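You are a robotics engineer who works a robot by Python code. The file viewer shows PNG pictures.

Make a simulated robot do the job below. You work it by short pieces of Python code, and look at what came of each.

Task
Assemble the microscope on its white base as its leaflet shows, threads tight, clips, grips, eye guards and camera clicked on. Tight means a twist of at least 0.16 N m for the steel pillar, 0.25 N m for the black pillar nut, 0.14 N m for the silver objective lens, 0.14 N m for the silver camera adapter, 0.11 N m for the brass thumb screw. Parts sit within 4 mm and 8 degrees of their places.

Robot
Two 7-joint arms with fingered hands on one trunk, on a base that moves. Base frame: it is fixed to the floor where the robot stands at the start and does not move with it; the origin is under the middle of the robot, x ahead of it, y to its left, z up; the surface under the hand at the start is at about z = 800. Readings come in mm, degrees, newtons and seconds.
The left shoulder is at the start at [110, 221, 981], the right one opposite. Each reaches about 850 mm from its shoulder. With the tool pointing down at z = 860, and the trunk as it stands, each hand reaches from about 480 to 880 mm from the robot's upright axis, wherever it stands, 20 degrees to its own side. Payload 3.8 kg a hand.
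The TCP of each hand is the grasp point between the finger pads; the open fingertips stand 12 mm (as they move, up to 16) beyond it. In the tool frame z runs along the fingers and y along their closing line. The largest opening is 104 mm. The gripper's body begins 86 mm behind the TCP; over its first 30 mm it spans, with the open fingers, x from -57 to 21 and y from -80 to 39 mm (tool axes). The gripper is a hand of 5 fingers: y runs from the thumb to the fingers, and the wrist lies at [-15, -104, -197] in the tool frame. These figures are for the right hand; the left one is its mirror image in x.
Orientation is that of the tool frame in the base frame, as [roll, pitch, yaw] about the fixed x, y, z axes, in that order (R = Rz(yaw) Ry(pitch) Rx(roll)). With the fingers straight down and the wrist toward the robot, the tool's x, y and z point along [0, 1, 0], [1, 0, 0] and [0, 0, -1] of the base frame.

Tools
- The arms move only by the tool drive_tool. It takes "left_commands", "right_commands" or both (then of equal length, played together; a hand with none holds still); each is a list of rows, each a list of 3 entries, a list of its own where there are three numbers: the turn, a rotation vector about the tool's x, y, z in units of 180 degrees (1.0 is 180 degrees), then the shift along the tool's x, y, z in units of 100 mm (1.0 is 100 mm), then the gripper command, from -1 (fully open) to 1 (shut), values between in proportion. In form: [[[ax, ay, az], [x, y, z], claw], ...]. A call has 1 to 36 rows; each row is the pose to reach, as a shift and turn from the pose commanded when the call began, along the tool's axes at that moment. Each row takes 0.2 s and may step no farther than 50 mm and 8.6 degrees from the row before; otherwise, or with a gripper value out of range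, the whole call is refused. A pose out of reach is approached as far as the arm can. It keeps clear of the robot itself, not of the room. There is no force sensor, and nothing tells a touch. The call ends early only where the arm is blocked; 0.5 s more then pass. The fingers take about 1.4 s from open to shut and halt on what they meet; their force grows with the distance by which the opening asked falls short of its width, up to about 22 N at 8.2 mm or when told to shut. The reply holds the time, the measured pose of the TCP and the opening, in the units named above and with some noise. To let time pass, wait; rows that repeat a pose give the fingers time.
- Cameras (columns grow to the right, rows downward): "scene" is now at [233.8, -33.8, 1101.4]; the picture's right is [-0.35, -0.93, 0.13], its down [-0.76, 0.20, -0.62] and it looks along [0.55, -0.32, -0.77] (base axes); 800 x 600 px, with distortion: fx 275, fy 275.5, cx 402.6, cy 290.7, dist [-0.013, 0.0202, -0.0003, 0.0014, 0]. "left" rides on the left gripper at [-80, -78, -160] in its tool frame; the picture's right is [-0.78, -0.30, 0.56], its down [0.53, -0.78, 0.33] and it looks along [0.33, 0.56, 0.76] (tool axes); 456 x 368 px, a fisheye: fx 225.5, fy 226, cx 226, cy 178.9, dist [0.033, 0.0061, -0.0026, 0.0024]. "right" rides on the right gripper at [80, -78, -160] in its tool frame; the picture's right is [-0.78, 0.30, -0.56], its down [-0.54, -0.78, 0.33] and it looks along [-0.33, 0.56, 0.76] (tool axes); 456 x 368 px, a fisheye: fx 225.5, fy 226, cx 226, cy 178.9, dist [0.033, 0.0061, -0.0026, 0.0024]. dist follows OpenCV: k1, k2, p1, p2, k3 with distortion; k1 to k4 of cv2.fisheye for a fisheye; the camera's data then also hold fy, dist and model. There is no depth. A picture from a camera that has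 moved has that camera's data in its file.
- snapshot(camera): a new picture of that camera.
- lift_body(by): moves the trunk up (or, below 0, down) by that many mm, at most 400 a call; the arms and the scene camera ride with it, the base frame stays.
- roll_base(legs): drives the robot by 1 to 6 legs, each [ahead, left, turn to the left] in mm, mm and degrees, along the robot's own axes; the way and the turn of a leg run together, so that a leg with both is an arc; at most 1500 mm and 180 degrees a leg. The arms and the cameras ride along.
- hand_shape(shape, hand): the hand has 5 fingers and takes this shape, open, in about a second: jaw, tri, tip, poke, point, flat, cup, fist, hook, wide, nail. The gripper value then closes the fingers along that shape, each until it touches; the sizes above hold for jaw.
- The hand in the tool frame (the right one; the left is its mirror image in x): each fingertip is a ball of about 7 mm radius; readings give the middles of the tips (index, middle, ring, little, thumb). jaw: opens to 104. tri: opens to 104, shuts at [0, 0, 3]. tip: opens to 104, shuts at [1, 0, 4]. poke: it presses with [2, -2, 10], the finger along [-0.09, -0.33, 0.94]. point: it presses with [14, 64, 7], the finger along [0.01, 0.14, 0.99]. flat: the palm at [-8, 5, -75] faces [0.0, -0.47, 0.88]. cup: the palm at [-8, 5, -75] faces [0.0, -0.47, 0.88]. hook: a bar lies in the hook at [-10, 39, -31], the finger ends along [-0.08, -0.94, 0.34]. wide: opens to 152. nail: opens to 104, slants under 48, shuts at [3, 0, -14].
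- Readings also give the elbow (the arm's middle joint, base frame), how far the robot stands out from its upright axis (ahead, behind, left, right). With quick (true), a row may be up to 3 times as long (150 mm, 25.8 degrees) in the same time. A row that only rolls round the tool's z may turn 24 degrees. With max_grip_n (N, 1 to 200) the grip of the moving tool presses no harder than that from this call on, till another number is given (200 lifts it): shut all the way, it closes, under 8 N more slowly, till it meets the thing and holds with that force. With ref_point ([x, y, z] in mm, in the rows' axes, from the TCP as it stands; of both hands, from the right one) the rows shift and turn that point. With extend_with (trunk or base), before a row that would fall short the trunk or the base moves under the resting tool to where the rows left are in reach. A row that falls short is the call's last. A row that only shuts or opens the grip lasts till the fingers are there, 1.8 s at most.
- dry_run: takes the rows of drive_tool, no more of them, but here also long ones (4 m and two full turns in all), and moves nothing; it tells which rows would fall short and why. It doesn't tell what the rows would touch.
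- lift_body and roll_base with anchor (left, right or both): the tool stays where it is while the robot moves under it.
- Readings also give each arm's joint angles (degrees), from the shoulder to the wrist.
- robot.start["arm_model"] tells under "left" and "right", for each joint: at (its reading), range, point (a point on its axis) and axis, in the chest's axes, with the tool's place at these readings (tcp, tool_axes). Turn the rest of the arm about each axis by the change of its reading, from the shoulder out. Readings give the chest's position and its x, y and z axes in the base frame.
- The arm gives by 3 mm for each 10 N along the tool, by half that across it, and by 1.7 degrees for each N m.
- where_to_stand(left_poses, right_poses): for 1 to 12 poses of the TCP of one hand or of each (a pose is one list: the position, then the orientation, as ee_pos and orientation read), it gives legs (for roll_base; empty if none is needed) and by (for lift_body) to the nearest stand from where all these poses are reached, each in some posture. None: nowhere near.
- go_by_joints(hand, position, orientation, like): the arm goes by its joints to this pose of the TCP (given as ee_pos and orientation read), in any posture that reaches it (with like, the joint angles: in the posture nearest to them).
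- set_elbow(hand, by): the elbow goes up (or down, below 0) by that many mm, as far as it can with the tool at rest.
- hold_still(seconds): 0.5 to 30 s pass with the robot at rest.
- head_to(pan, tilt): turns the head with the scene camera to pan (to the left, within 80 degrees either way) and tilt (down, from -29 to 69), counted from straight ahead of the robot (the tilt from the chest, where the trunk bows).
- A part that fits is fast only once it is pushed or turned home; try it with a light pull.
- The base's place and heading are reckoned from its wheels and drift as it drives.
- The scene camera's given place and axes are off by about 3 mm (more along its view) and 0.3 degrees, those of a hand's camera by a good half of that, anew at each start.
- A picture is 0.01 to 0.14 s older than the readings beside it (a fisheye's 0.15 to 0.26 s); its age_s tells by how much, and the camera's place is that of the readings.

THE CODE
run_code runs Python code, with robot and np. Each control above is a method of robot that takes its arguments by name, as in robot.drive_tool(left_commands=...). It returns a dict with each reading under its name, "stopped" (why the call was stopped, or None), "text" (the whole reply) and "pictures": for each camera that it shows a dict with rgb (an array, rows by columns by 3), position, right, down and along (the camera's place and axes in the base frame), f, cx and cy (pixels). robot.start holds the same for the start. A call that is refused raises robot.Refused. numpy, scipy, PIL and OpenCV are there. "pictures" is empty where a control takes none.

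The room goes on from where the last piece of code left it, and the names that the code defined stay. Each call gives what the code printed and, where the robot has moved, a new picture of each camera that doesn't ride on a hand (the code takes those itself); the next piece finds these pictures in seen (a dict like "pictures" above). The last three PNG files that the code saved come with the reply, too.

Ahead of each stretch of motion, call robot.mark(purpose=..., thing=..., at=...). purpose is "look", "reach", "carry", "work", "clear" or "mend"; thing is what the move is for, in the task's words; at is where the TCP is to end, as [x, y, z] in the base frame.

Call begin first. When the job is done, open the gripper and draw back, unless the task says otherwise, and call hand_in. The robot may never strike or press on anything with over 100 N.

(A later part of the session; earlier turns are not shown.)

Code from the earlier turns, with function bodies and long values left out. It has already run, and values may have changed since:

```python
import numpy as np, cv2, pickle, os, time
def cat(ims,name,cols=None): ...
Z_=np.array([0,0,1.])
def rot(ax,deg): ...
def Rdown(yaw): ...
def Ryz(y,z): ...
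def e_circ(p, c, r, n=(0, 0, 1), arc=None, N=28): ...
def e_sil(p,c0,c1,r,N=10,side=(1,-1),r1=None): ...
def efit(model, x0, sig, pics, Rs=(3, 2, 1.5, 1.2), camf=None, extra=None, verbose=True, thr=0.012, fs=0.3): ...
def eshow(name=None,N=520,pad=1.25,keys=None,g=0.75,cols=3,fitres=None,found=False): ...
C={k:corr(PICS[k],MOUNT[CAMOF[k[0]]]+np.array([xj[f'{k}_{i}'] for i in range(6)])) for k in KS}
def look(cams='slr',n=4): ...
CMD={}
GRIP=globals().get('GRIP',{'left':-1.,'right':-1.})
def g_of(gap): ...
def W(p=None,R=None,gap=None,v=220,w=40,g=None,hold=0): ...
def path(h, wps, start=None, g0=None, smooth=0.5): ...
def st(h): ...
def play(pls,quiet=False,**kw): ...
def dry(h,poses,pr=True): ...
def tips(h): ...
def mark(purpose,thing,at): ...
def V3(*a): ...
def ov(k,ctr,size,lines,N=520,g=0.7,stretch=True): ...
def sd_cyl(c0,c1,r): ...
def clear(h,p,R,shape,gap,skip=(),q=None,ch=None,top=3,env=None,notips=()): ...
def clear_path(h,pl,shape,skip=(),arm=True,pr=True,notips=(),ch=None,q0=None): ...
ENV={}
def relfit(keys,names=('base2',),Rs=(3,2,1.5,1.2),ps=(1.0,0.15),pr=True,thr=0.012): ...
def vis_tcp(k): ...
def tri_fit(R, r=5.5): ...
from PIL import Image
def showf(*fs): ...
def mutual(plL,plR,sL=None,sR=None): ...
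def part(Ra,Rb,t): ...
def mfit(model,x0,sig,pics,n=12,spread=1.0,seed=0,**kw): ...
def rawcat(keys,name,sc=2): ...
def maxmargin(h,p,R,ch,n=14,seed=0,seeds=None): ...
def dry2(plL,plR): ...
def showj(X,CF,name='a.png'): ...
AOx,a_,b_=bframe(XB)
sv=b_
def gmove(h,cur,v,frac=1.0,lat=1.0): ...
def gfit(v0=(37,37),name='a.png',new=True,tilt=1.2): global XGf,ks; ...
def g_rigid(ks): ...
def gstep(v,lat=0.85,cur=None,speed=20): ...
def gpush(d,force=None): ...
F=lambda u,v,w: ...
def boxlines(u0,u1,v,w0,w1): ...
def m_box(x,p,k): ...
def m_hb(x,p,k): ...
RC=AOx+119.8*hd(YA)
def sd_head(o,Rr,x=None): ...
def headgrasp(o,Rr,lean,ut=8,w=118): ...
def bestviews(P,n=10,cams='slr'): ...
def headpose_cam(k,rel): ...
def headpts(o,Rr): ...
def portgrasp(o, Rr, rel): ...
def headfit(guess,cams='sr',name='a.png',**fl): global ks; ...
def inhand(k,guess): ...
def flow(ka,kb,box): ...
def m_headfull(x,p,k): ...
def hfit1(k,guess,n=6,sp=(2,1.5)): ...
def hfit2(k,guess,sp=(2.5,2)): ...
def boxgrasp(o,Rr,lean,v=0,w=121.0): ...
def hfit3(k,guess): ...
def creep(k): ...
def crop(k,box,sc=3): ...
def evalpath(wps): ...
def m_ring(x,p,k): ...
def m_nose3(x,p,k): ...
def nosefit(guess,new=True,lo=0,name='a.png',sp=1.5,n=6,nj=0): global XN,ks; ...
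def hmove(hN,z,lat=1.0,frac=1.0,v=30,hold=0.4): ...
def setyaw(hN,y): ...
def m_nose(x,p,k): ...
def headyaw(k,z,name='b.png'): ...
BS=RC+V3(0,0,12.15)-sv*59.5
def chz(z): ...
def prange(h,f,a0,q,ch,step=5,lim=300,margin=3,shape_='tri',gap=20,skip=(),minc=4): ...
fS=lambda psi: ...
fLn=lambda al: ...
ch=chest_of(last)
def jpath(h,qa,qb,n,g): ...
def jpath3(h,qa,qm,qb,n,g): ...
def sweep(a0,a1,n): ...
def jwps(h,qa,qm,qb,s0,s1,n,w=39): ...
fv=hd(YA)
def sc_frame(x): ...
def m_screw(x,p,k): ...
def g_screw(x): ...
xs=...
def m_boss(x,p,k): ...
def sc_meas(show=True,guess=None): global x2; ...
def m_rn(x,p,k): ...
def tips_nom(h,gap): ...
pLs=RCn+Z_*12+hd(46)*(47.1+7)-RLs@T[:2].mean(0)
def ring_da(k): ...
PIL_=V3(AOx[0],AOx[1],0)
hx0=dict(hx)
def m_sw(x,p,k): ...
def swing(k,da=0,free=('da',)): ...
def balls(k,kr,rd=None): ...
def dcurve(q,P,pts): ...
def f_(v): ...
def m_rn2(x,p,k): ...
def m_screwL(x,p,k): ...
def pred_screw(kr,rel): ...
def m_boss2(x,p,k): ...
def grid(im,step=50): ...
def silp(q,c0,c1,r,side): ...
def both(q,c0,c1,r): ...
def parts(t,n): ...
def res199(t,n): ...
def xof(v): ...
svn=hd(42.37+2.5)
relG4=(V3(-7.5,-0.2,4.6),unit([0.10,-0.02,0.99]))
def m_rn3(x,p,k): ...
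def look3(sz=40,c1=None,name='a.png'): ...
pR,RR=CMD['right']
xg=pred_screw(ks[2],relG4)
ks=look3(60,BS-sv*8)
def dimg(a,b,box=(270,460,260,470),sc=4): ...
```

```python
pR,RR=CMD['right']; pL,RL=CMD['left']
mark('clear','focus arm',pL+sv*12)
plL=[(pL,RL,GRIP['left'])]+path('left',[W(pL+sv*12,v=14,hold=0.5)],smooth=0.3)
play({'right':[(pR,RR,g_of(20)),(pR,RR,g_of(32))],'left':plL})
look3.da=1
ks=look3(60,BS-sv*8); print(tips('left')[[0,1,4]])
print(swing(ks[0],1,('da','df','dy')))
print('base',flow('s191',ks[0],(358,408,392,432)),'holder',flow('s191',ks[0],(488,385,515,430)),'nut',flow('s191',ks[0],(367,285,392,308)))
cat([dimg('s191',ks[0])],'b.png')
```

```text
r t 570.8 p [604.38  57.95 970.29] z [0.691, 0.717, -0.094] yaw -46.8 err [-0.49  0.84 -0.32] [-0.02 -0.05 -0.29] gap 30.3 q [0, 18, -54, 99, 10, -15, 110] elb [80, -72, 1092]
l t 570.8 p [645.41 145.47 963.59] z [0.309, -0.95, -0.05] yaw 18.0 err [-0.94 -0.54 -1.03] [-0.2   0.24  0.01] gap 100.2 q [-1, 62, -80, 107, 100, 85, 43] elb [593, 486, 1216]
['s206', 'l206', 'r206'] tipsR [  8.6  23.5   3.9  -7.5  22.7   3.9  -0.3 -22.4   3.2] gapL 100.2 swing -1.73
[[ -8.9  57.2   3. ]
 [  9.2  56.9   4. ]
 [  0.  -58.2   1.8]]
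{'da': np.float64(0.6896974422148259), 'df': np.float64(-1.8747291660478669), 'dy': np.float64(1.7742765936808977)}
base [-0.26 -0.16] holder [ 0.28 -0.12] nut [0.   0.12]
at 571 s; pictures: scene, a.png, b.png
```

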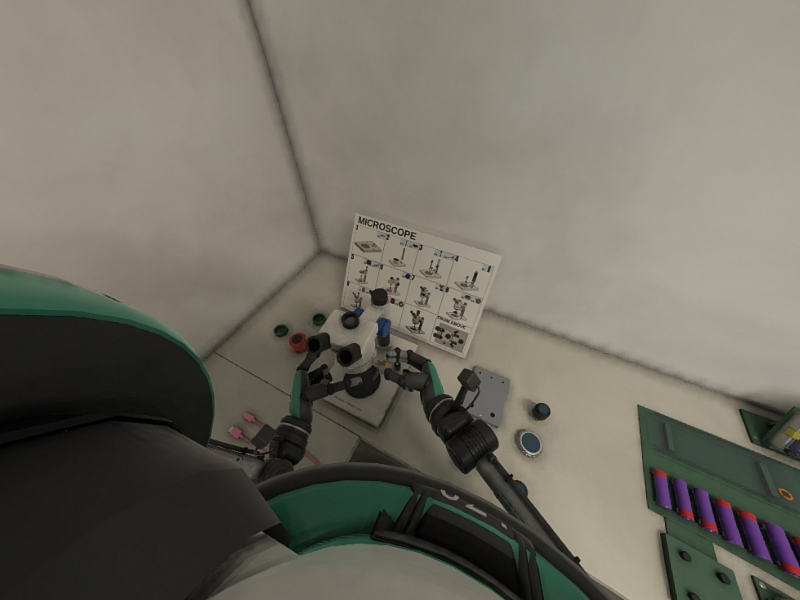

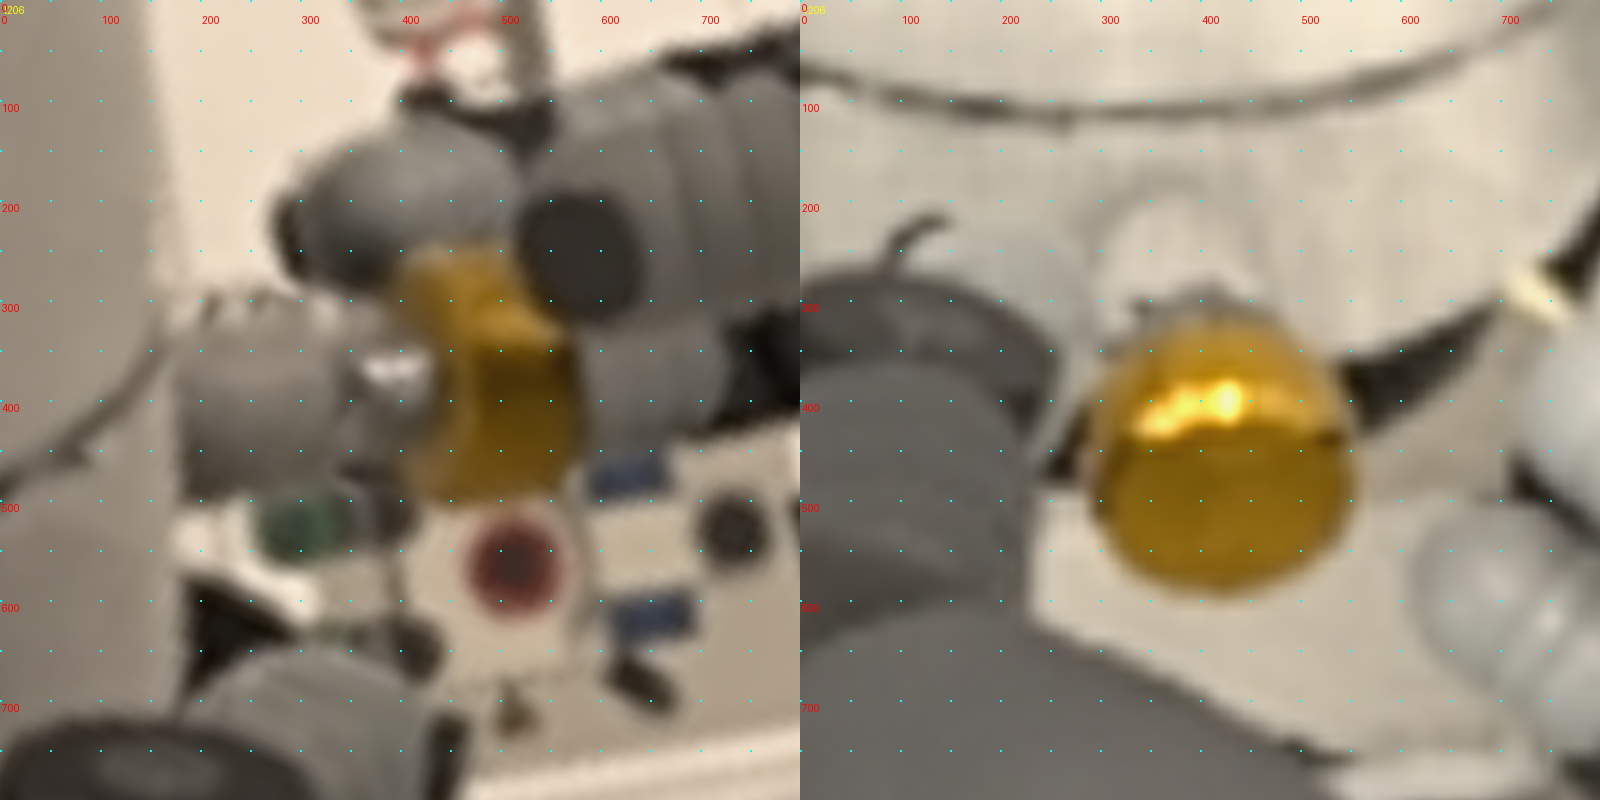

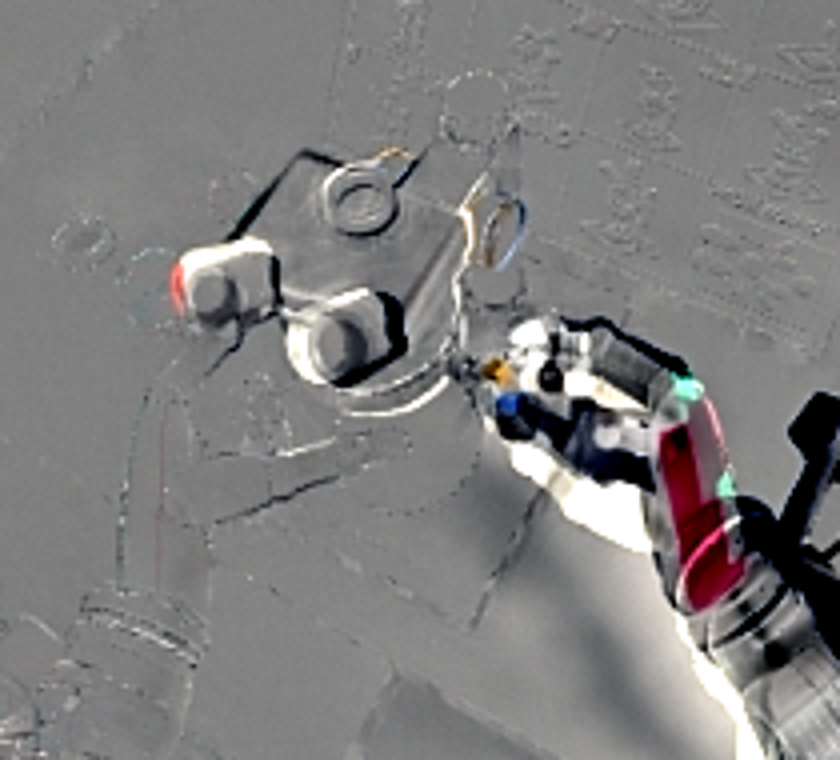

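```python
xw=mfit(m_sw,dict(da=-3.5,df=0.5,dy=0.5),dict(da=2,df=2,dy=2),{'s206':C['s206']},n=8)
xw2=mfit(m_sw,dict(xw),dict(da=2,df=2,dy=2),{k:C[k] for k in ('l206','r206')},n=6,spread=0.5)
def m_scr3(x,p,k):
    t,n=sc_frame(x); u,hb,ht=parts(t,n); E=[]
    if k[0]=='l':
        E.append(e_circ(p,ht,x['rh'],n,arc=x.get('lt',(-50,10)),N=20))
        E.append(e_sil(p,hb-n*1,ht+n*2,x['rh'],N=6,side=x.get('hs',(1,))))
        b=t-n*x['dep']
        E.append(e_sil(p,b+n*1,b+n*8,6.94,N=8)); E.append(e_circ(p,b,6.94,n,arc=(-65,-35),N=8)); E.append(e_circ(p,b,6.94,n,arc=(35,65),N=8))
    else:
        E.append(e_circ(p,ht,x['rh'],n,arc='far',N=36)); E.append(e_circ(p,hb,x['rh'],n,arc='near',N=24))
    return E
x4=mfit(m_scr3,dict(xs,a=5,f=-2,z=0,tf=1.7,tz=0,dep=8),dict(a=2,f=1.5,z=1,dep=1.5),{k:C[k] for k in ('l206','r206')},n=10)
ims=eshow(None,N=600,pad=1.5)
cat(ims+[ov('l206',BS-sv*8,36,g_screw(x4),N=600)],'a.png')
```

```text
da=-2.04±0.24 df=1.05±0.12 dy=3.85±0.31
   {'s206': (78, 80, 0.19)}
score (73, 80)
da=-1.05±0.13 df=2.11±0.10 dy=4.11±0.19
   {'l206': (84, 118, 0.31), 'r206': (74, 86, 0.3)}
score (95, 204)
a=6.53±0.11 f=-0.35±0.10 z=-0.31±0.09 dep=7.72±0.22
   {'l206': (34, 40, 0.18), 'r206': (29, 30, 0.21)}
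score (50, 70)
at 571 s; pictures: a.png
```

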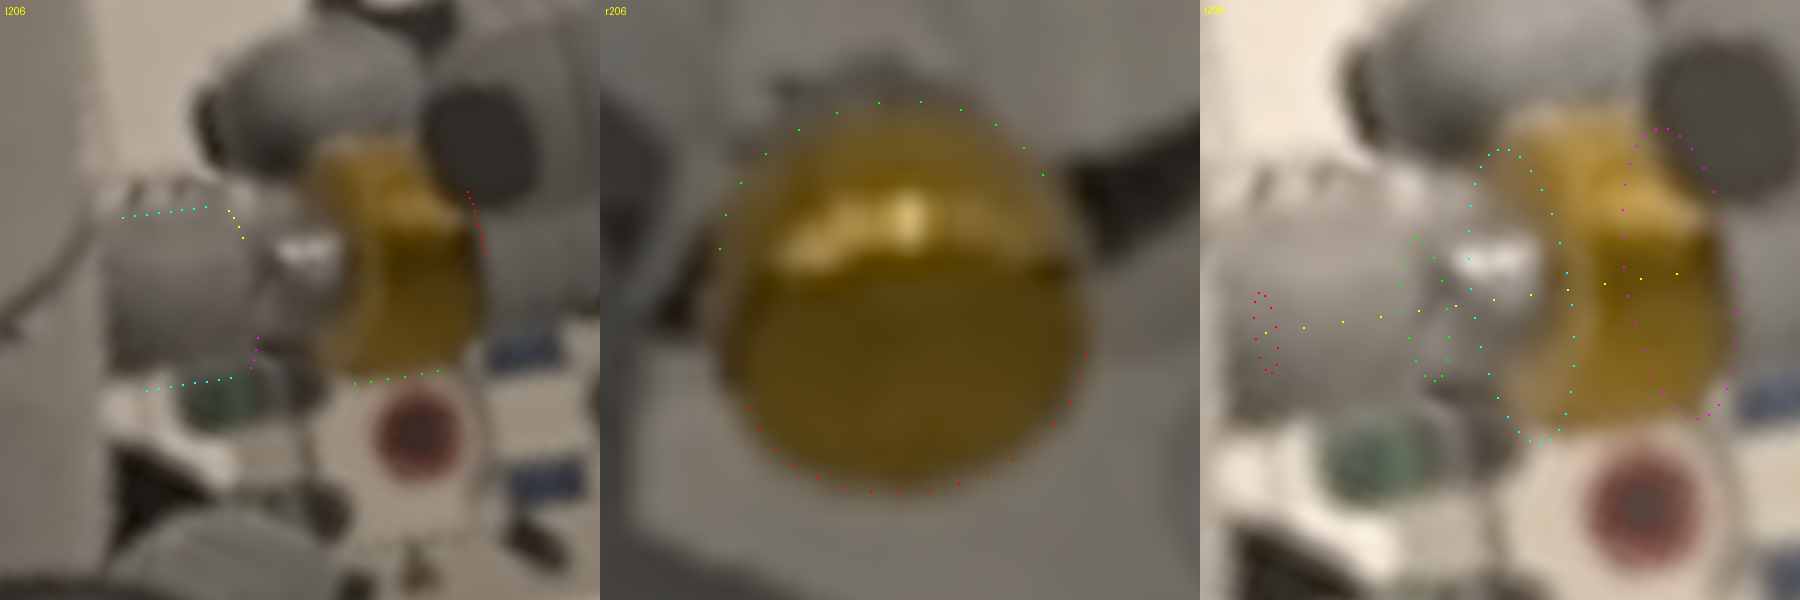

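```python
for z in range(1005,1045,3): print(z,round(float(60-ENV['nut'](np.array([[AOx[0]+60,AOx[1],z]]))[0]),1),end='; ')
print(); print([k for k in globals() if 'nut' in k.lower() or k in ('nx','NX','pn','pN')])
def m_nutc(x,p,k):
    c=V3(x['x'],x['y'],x['z']); 
    return [e_circ(p,c+Z_*x['h'],x['r']-0.7,arc='far',N=24),e_circ(p,c,x['r'],arc='near',N=24),e_sil(p,c+Z_*3,c+Z_*(x['h']-3),x['r'],N=4)]
xn=mfit(m_nutc,dict(x=AOx[0],y=AOx[1],z=1012.5,h=17,r=19.5),dict(x=1,y=1,z=1,h=2,r=1.5),{k:C[k] for k in ('r206','s206','r180')},n=6)
eshow('a.png',N=500,pad=1.8)
NC=V3(xn['x'],xn['y'],xn['z']+xn['h']/2)
for yw in range(-90,91,20):
    print(yw,maxmargin('right',NC+Z_*3.5,Rdown(yw),ch,n=4)[:1],clear('right',NC+Z_*3.5,Rdown(yw),'tri',52,skip=('nut',),top=2))
```

```text
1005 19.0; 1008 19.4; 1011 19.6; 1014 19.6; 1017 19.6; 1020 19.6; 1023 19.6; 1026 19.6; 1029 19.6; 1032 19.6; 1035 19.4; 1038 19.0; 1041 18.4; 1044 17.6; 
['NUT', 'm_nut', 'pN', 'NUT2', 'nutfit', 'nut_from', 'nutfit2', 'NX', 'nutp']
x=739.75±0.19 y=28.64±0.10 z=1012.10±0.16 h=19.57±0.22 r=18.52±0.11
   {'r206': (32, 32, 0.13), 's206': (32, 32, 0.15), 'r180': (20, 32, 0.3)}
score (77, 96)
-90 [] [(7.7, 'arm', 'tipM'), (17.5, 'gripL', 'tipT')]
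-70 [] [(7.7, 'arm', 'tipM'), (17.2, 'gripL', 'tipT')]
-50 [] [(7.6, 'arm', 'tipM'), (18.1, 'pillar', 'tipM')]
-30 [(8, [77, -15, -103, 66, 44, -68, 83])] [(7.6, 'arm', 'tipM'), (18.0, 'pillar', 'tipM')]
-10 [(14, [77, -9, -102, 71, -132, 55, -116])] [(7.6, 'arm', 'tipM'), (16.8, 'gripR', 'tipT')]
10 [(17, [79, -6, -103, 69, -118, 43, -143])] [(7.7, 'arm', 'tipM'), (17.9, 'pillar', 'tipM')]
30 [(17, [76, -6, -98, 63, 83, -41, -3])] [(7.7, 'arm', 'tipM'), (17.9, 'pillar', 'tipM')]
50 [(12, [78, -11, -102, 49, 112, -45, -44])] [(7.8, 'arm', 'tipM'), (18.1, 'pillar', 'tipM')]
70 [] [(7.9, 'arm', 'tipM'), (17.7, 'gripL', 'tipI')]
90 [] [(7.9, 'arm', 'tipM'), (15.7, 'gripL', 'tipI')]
at 571 s; pictures: a.png
```

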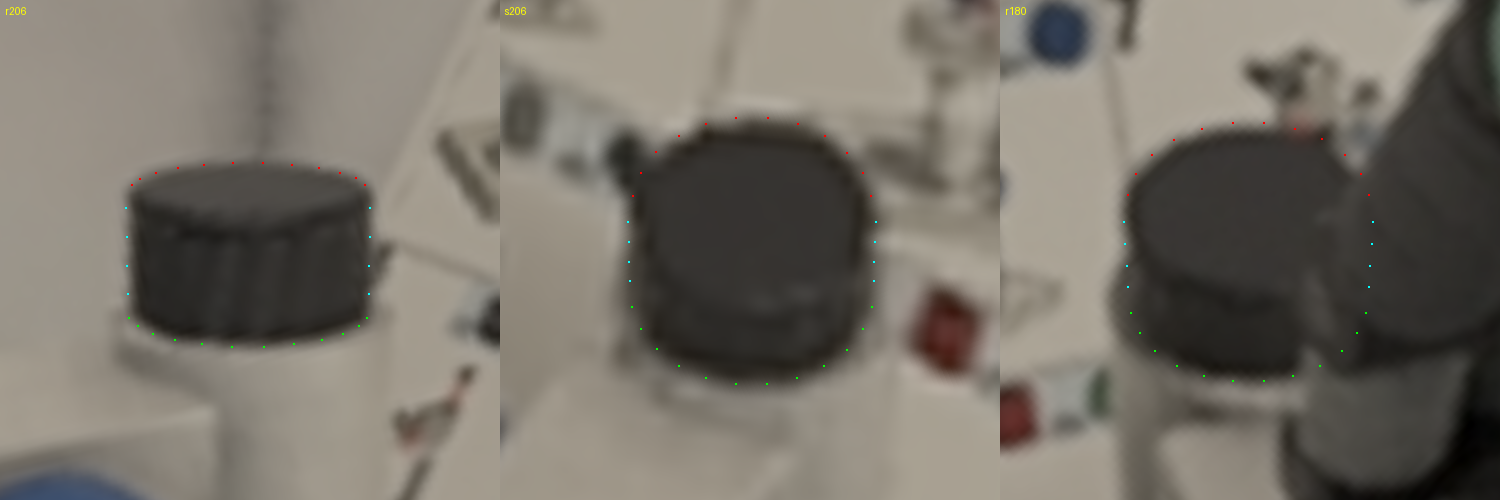

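```python
def head_state(da,dy,df=0.8):
    th=-np.degrees(da/120.0)
    o=PIL_+rot(Z_,th)@(V3(hx0['x'],hx0['y'],0)-PIL_)+fv*df; o[2]=hx0['z']
    return o,rot(Z_,hx0['yaw']+th+dy)
showf(sd_head)
def set_head(da,dy,df=0.8):
    o,Rr=head_state(da,dy,df); ENV['head']=sd_head(o,Rr); return o,Rr
try:
    o,Rr=set_head(-2.3,3.9)
except Exception as e: print('ERR',e)
print(o,Rr[:,1],sv)
SCH=sc_frame(x4)[0]-sc_frame(x4)[1]*21.2
ENV['tscrew']=sd_cyl(SCH-sv*5.2,SCH+sv*5.2,9)
TP=o+Rr@V3(56.6,32,132.5); TPs=TP+Rr[:,1]*17
print(TP,TPs)
Rt_=Ryz(-(np.cos(np.radians(70))*Z_+np.sin(np.radians(70))*fv),-Rr[:,1])
pt_=TPs+Rr[:,1]*(9.5+5)
pR,RR=CMD['right']
plR=path('right',[W(pR-RR[:,2]*28,v=90),W(pt_+Rr[:,1]*14-Z_*25,Rt_,gap=10,v=150),W(pt_,g=g_of(4),v=90,hold=0.4)],smooth=0.4)
pLb=pLs-sv*4.3
plL=path('left',[W(pLb+sv*2,v=20),W(pLb,v=6,hold=0.4)],smooth=0.3)
clear_path('right',plR,'tri'); mutual(plL,plR); dry2(plL,plR)
```

```text
sd_head (o, Rr, x=None) :: if_true(x)>34; x; @34; x=hx; F={return (o+(Rr@V3(u,v,w)))}; d=(Rr@V3(0.7071,0,0.7071)); return sd_union(sd_cyl(F(0,0,0),F(0,0,46),38),sd_cyl(F(0,0,45.6),F(0,0,99),46),sd_box(F(5,0,111.7),Rr,V3(36.1,49.2,13.5)),sd_cyl(F(x['tu'],x['tv'],x['tz']),(F(x['tu'],x['tv'],x['tz'])-(d*40)),17),sd_cyl(F(x['tu'],-x['tv'],x['tz']),(F(x['tu'],-x['tv'],x['tz'])-(d*40)),17),sd_cyl(F(x['pu'],0,120),F(x['pu'],0,x['pz']),17)) 

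[656.91 115.8  933.13] [-0.67 -0.74  0.  ] [0.74 0.67 0.  ]
[ 593.44  129.89 1065.63] [ 582.06  117.26 1065.63]
right clear [(3.7, 'head', 'tipM', 8), (7.3, 'tscrew', 'tipT', 0), (20.5, 'tboss', 'tipT', 0), (24.6, 'arm', 'tipT', 0), (37.4, 'gripR', 'tipI', 0)] ik 0.1 rows 11
mutual (42.4, 0, (np.int64(21), np.int64(21)))
dry2: every row is in reach
at 571 s; pictures: scene
```

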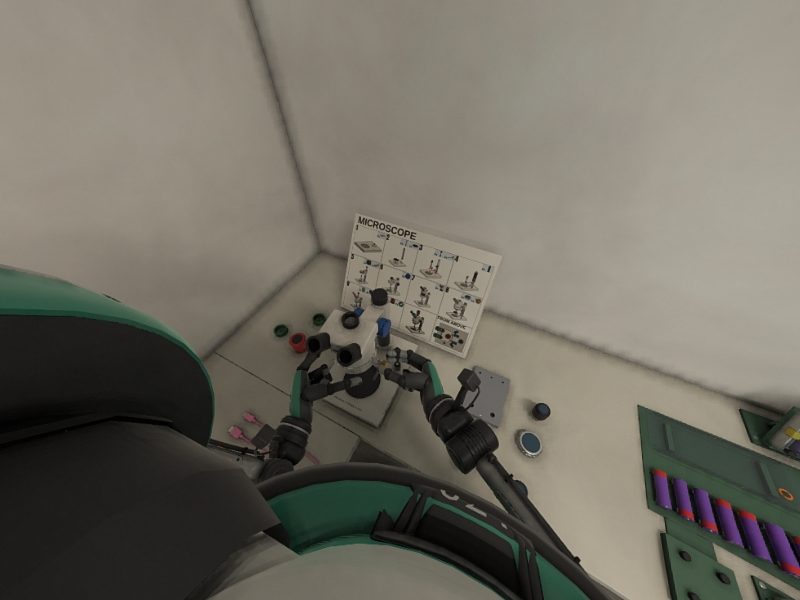

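```python
mark('mend','head',pt_)
play({'right':plR,'left':plL})
def hstate(x0,cams='sl',pr=True):
    ks=look(cams,n=6); out=None
    for k in ks:
        if k[0]=='s': C[k]=dict(C[k],**{q:C['s186'][q] for q in ('position','right','down','along')})
        else: relfit([k],names=('base2','sleeve','lampL','lampR'),pr=False)
        x=mfit(m_sw,dict(x0),dict(da=2,df=2,dy=2),{k:C[k]},n=5,spread=0.6)
        out=out or x
    return ks,out
ks,xw=hstate(dict(da=-2.2,df=1,dy=3.8)); print(tips('left')[[0,1,4]])
rawcat(ks[1:],'a.png',2)
```

```text
r t 573.2 p [ 571.92  106.48 1065.89] z [0.672, 0.741, 0.0] yaw -42.2 err [-0.44 -0.01  0.26] [ 0.01  0.01 -0.19] gap 6.1 q [-10, 19, -54, 116, 0, -17, 109] elb [41, -40, 1091]
l t 573.2 p [637.54 139.43 963.69] z [0.309, -0.95, -0.05] yaw 18.0 err [-1.94 -0.32 -0.93] [-0.2   0.24  0.01] gap 100.2 q [-1, 61, -80, 107, 100, 86, 42] elb [592, 485, 1206]
da=-1.85±0.24 df=1.32±0.13 dy=4.09±0.31
   {'s207': (77, 80, 0.18)}
score (70, 80)
da=-2.18±0.22 df=1.69±0.15 dy=3.17±0.35
   {'l207': (90, 118, 0.22)}
score (73, 118)
[[ -8.9  57.2   3. ]
 [  9.2  56.9   4. ]
 [  0.  -58.2   1.8]]
at 573 s; pictures: scene, a.png
```

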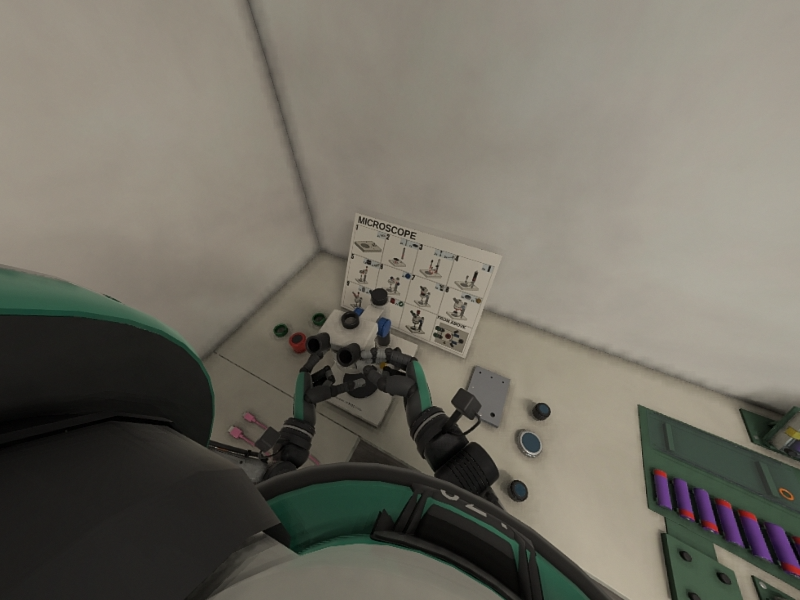

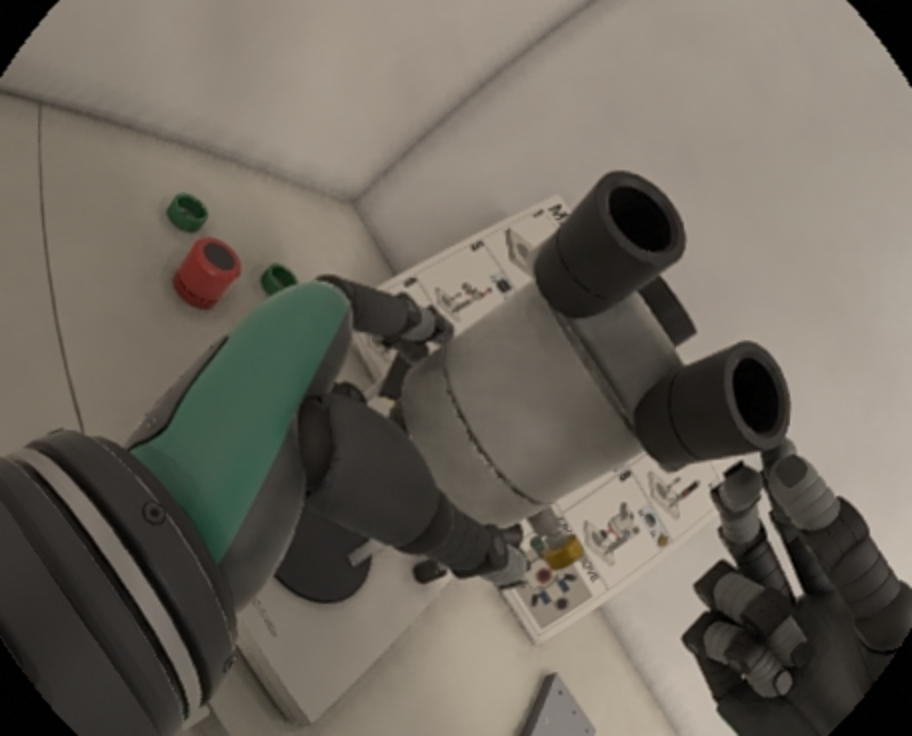

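```python
pR,RR=CMD['right']
play({'right':path('right',[W(pR+RR[:,2]*8,v=8,hold=0.5)],smooth=0.2),'left':[(*CMD['left'],GRIP['left'])]})
ks,xw=hstate(dict(da=-1.2,df=1,dy=1.5)); print(tips('left')[[0,1,4]])
```

```text
r t 575.4 p [ 576.79  112.41 1066.49] z [0.672, 0.741, 0.0] yaw -42.2 err [-0.92 -0.02  0.86] [ 0.01  0.01 -0.19] gap 5.9 q [-10, 18, -54, 116, 0, -17, 108] elb [51, -36, 1086]
l t 575.4 p [637.54 139.23 963.69] z [0.309, -0.95, -0.05] yaw 18.0 err [-1.94 -0.52 -0.93] [-0.23  0.3   0.01] gap 99.6 q [-1, 61, -80, 107, 100, 86, 42] elb [592, 485, 1206]
da=0.22±0.24 df=1.50±0.12 dy=4.41±0.31
   {'s208': (73, 80, 0.19)}
score (66, 80)
da=-0.59±0.20 df=1.94±0.15 dy=2.90±0.32
   {'l208': (89, 118, 0.21)}
score (65, 118)
[[ -9.   57.9   2.4]
 [  9.   58.3   3.9]
 [  0.  -58.2   1.8]]
at 575 s; pictures: scene
```

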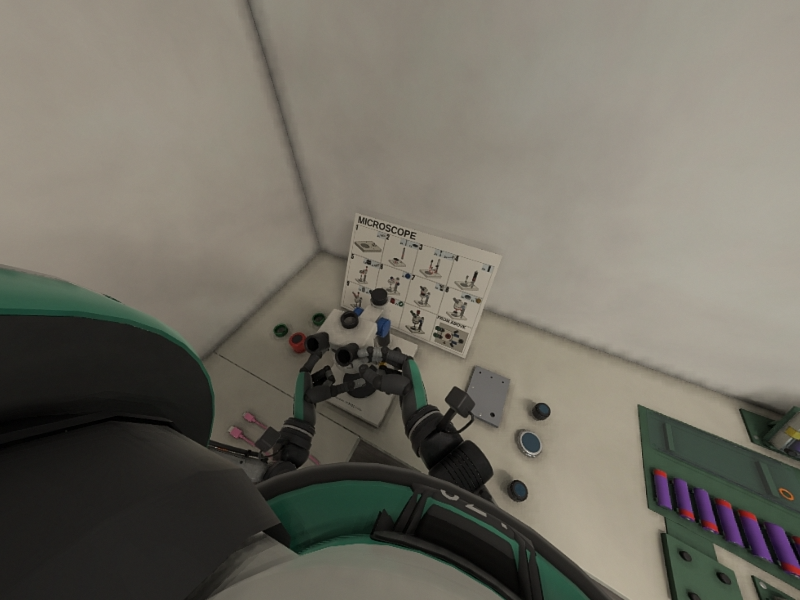

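```python
pR,RR=CMD['right']; pL,RL=CMD['left']
play({'right':path('right',[W(pR+RR[:,2]*2.0,v=5,hold=0.5)],smooth=0.2),'left':path('left',[W(pL-sv*1.5,v=4,hold=0.5)],smooth=0.2)})
ks,xw=hstate(dict(da=-0.5,df=1.5,dy=2.5)); print(tips('left')[[0,1,4]],tips('right')[[0,1,4]])
rawcat(ks[1:],'a.png',2)
```

```text
r t 577.1 p [ 577.68  113.31 1066.39] z [0.672, 0.741, 0.0] yaw -42.2 err [-1.37 -0.61  0.76] [ 0.01  0.01 -0.19] gap 6.1 q [-10, 18, -54, 115, 0, -17, 108] elb [49, -35, 1089]
l t 577.1 p [637.15 138.23 963.99] z [0.314, -0.948, -0.05] yaw 18.3 err [-1.23 -0.51 -0.63] [-0.16  0.15  0.31] gap 100.2 q [-1, 61, -80, 107, 100, 86, 42] elb [587, 485, 1206]
da=1.34±0.23 df=1.15±0.11 dy=3.81±0.29
   {'s209': (77, 80, 0.15)}
score (73, 80)
da=1.71±0.23 df=1.19±0.15 dy=3.27±0.35
   {'l209': (102, 118, 0.28)}
score (68, 118)
[[ -9.3  56.5   3. ]
 [  9.   58.3   3.9]
 [  0.  -58.2   1.8]] [[  9.4   9.1   4.5]
 [ -8.5   9.3   3.5]
 [ -0.5 -10.9   3.1]]
at 577 s; pictures: scene, a.png
```

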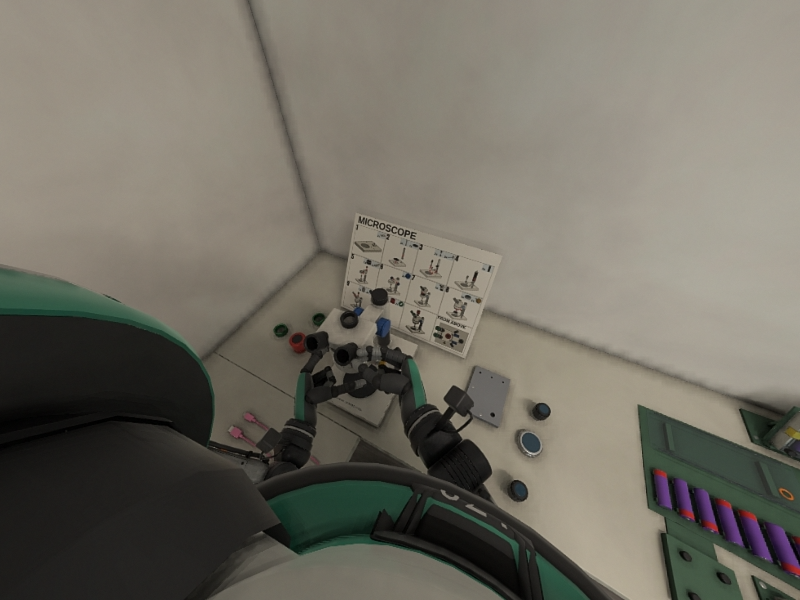

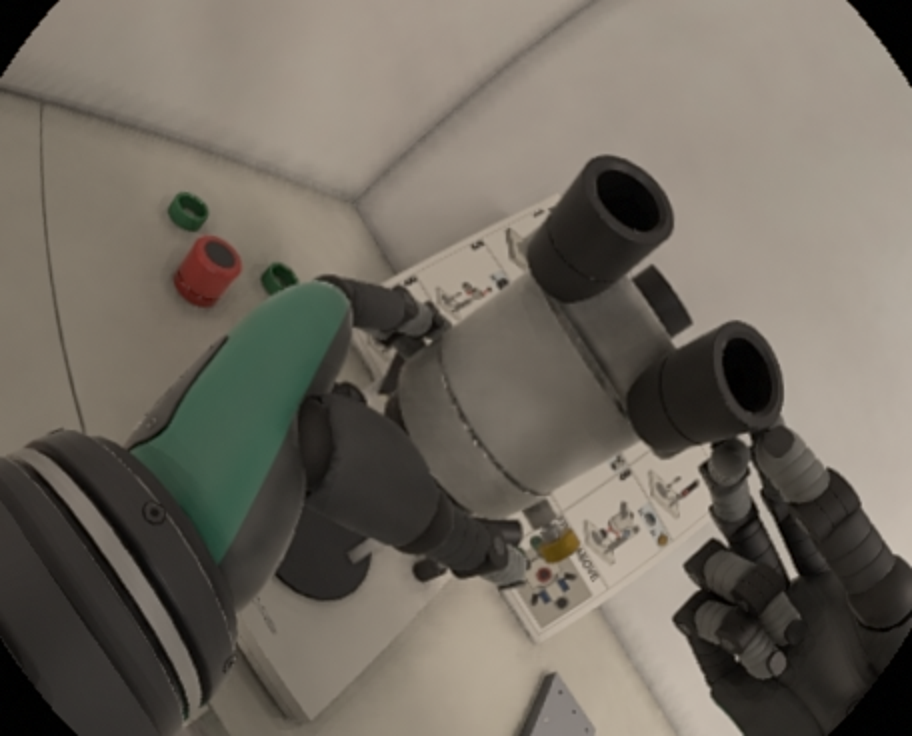

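```python
pR,RR=CMD['right']; pL,RL=CMD['left']
play({'right':[(pR,RR,GRIP['right'])],'left':path('left',[W(pL-sv*2.5,v=4,hold=0.5)],smooth=0.2)})
ks,xw=hstate(dict(da=0,df=1.5,dy=1.5)); print(tips('left')[[0,1,4]],tips('right')[[0,1,4]])
cat([ov(ks[1],RC+sv*47+Z_*12,50,[],N=500),ov('l207',RC+sv*47+Z_*12,50,[],N=500),dimg('s207',ks[0],sc=3)],'a.png')
```

```text
r t 579.0 p [ 577.38  113.11 1066.19] z [0.671, 0.741, -0.002] yaw -42.2 err [-1.67 -0.81  0.56] [-0.16  0.03 -0.17] gap 5.9 q [-10, 18, -54, 115, 0, -17, 108] elb [49, -35, 1089]
l t 579.0 p [636.54 140.32 963.59] z [0.315, -0.948, -0.05] yaw 18.4 err [ 0.01  3.27 -1.03] [-0.18  0.2   0.41] gap 99.5 q [-2, 61, -80, 107, 100, 86, 41] elb [586, 485, 1205]
da=-0.53±0.26 df=0.69±0.13 dy=1.75±0.33
   {'s210': (77, 80, 0.24)}
score (72, 80)
da=0.56±0.22 df=1.84±0.15 dy=2.18±0.35
   {'l210': (98, 118, 0.3)}
score (69, 118)
[[ -8.2  53.4   4.1]
 [  8.7  56.3   3.5]
 [  0.  -58.2   1.8]] [[  9.4   9.1   4.5]
 [ -8.6   8.5   3.9]
 [ -0.5 -10.9   3.1]]
at 579 s; pictures: scene, a.png
```

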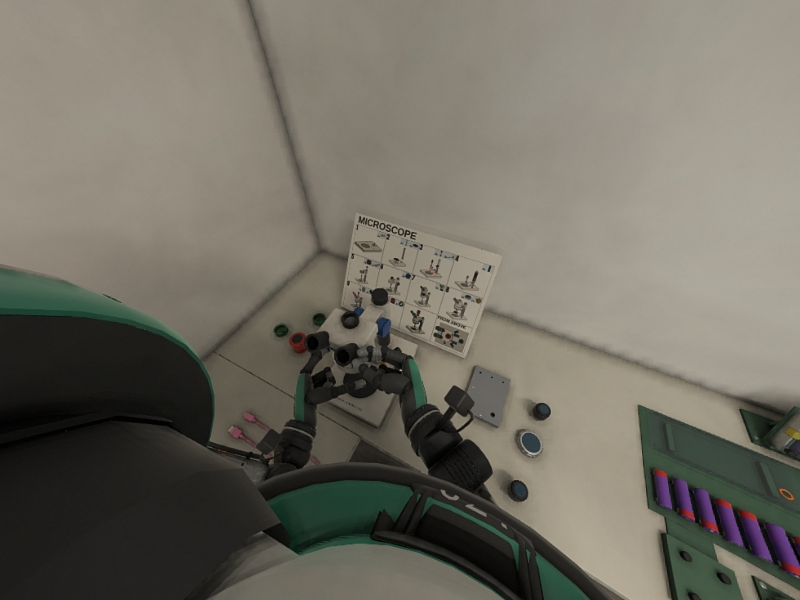

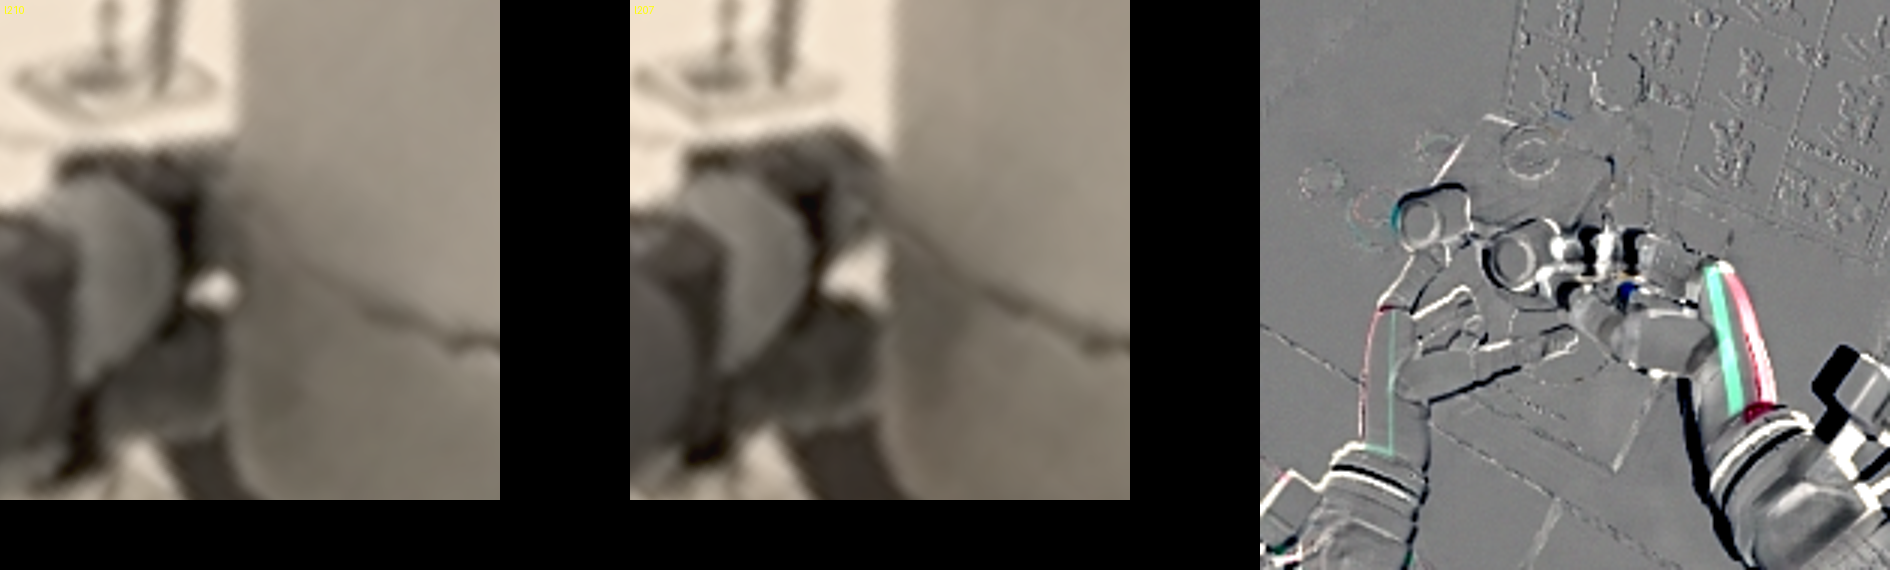

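```python
pR,RR=CMD['right']; pL,RL=CMD['left']
play({'right':path('right',[W(pR+RR[:,2]*1.8,v=5,hold=0.4)],smooth=0.2),'left':[(pL,RL,GRIP['left'])]})
ks,xw=hstate(dict(da=-0.5,df=1.2,dy=0.5)); print(tips('left')[[0,1,4]],tips('right')[[0,1,4]])
print('base',flow('s207',ks[0],(358,412,392,432)),'holder',flow('s207',ks[0],(488,365,515,400)),'nut',flow('s207',ks[0],(367,285,392,308)))
```

```text
r t 580.5 p [ 578.57  115.22 1065.19] z [0.671, 0.741, -0.002] yaw -42.2 err [-1.68 -0.04 -0.44] [-0.07  0.08 -0.17] gap 5.9 q [-10, 17, -54, 115, 0, -17, 108] elb [49, -32, 1090]
l t 580.5 p [636.14 140.02 962.49] z [0.315, -0.948, -0.05] yaw 18.4 err [-0.39  2.97 -2.13] [-0.18  0.2   0.41] gap 100.1 q [-1, 61, -80, 107, 100, 86, 41] elb [587, 486, 1206]
da=-0.45±0.24 df=0.72±0.11 dy=-0.02±0.30
   {'s211': (80, 80, 0.19)}
score (72, 80)
da=-0.18±0.24 df=1.33±0.15 dy=-0.12±0.37
   {'l211': (100, 118, 0.25)}
score (72, 118)
[[ -8.7  54.9   3.8]
 [  8.7  57.7   3.8]
 [  0.  -58.2   1.8]] [[  9.4   9.1   4.5]
 [ -8.9   8.5   3. ]
 [ -0.5 -10.9   3.1]]
base [ 0.35 -0.08] holder [ 0.05 -0.03] nut [ 0.17 -0.08]
at 580 s; pictures: scene
```

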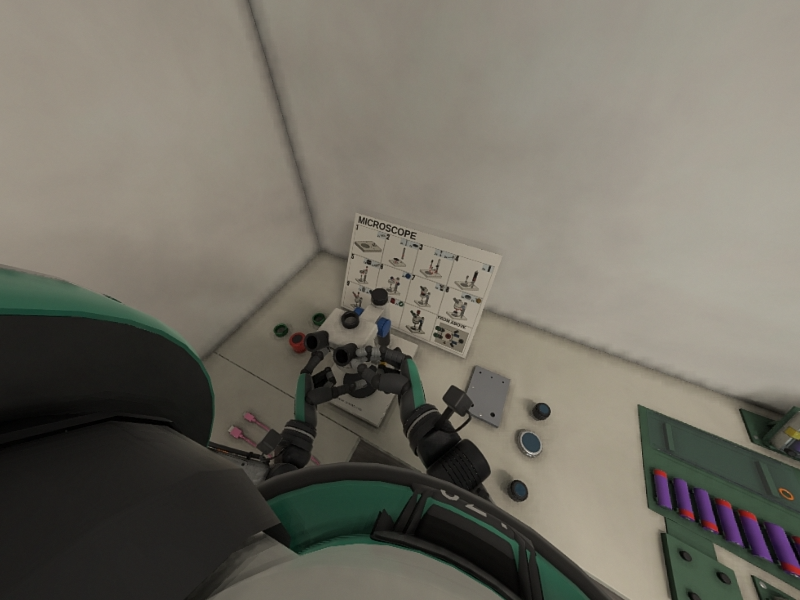

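```python
o,Rr=set_head(-1,0)
pR,RR=CMD['right']; pL,RL=CMD['left']
Rn=Rdown(32); g,offn,dz=tri_fit(Rn,18.5); print(g,offn)
pN_=NC+offn+V3(2.0,-0.4,0)
a=[(pR,RR,GRIP['right'])]*2
plR=a+path('right',[W(pR-RR[:,2]*12,v=40),W(pR-RR[:,2]*30+V3(20,-25,15),part(RR,Rn,0.12),v=150),W(V3(680,10,1100),part(RR,Rn,0.65),gap=56,v=150),W(pN_+V3(0,0,50),Rn,v=150),W(pN_+V3(0,0,28),v=100,hold=0.4)],smooth=0.4)
plL=path('left',[W(pLs-sv*4,g=-1.0,v=10,hold=0.3)],smooth=0.2)
clear_path('right',plR,'tri'); clear_path('right',plR[5:],'tri'); mutual(plL,plR); dry2(plL,plR)
dry('right',[x[:2] for x in plR[::2]]+[(pN_,Rdown(a)) for a in (32,20,10,0,-10,-20,-30)])
```

```text
34.46998122652581 [-0.22 -0.14  3.73]
right clear [(-3.1, 'head', 'tipM', 0), (18.8, 'nut', 'tipM', 21), (33.2, 'arm', 'tipM', 21), (34.0, 'pillar', 'tipT', 21), (52.1, 'gripR', 'tipT', 21)] ik 0.1 rows 24
right clear [(18.8, 'nut', 'tipM', 16), (23.0, 'head', 'tipM', 3), (33.2, 'arm', 'tipM', 16), (34.0, 'pillar', 'tipT', 16), (52.1, 'gripR', 'tipT', 16)] ik 0.1 rows 19
mutual (51.6, 0, (np.int64(21), np.int64(50)))
dry2: every row is in reach
right dry: every row is in reach
at 580 s; pictures: scene
```

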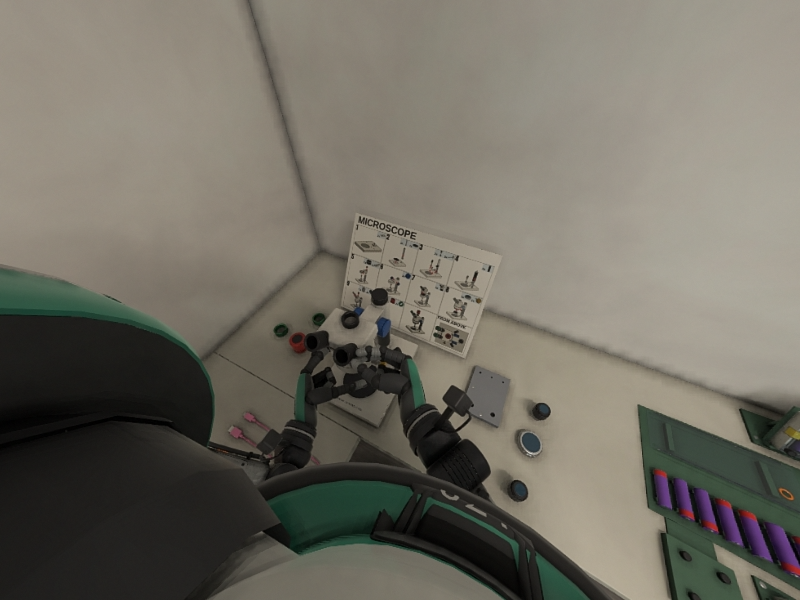

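```python
mark('mend','black pillar nut',pN_)
play({'right':plR,'left':plL})
ks,xw=hstate(dict(da=-2,df=1.2,dy=0)); print(tips('left')[[0,1,4]])
kr=look('r',n=6)[0]; relfit([kr],names=('base2','sleeve','holder','cam'))
x=efit(m_nutc,dict(xn),dict(x=2,y=2),{kr:C[kr]}); print(vis_tcp(kr)[0]-CMD['right'][0])
eshow('b.png',N=400,pad=2); rawcat([ks[1],kr],'a.png',2)
```

```text
r t 587.1 p [ 740.04   28.27 1054.59] z [-0.001, -0.002, -1.0] yaw 31.9 err [-1.49  0.17  0.98] [-0.14  0.03 -0.09] gap 55.2 q [95, -11, -120, 64, -64, 28, 169] elb [378, -147, 1390]
l t 587.1 p [638.14 140.73 964.39] z [0.309, -0.95, -0.05] yaw 18.0 err [-1.57  0.78 -0.23] [-0.19  0.23  0.01] gap 99.1 q [-1, 61, -80, 106, 99, 85, 42] elb [588, 484, 1207]
da=-4.39±0.24 df=2.16±0.12 dy=-0.83±0.31
   {'s212': (78, 80, 0.23)}
score (72, 80)
da=-3.25±0.28 df=1.12±0.16 dy=-0.99±0.44
   {'l212': (91, 118, 0.38)}
score (56, 118)
[[ -9.4  58.9   3. ]
 [  9.3  58.8   4.5]
 [  0.2 -59.5   2.1]]
r213 [ 0.33 -1.41 -1.03 -0.05  0.02  0.06] n 81 / 240 med 0.12
x=741.07±0.12 y=28.16±0.12
   {'r213': (32, 32, 0.3)}
[-1.5   0.61  1.21]
at 587 s; pictures: scene, b.png, a.png
```

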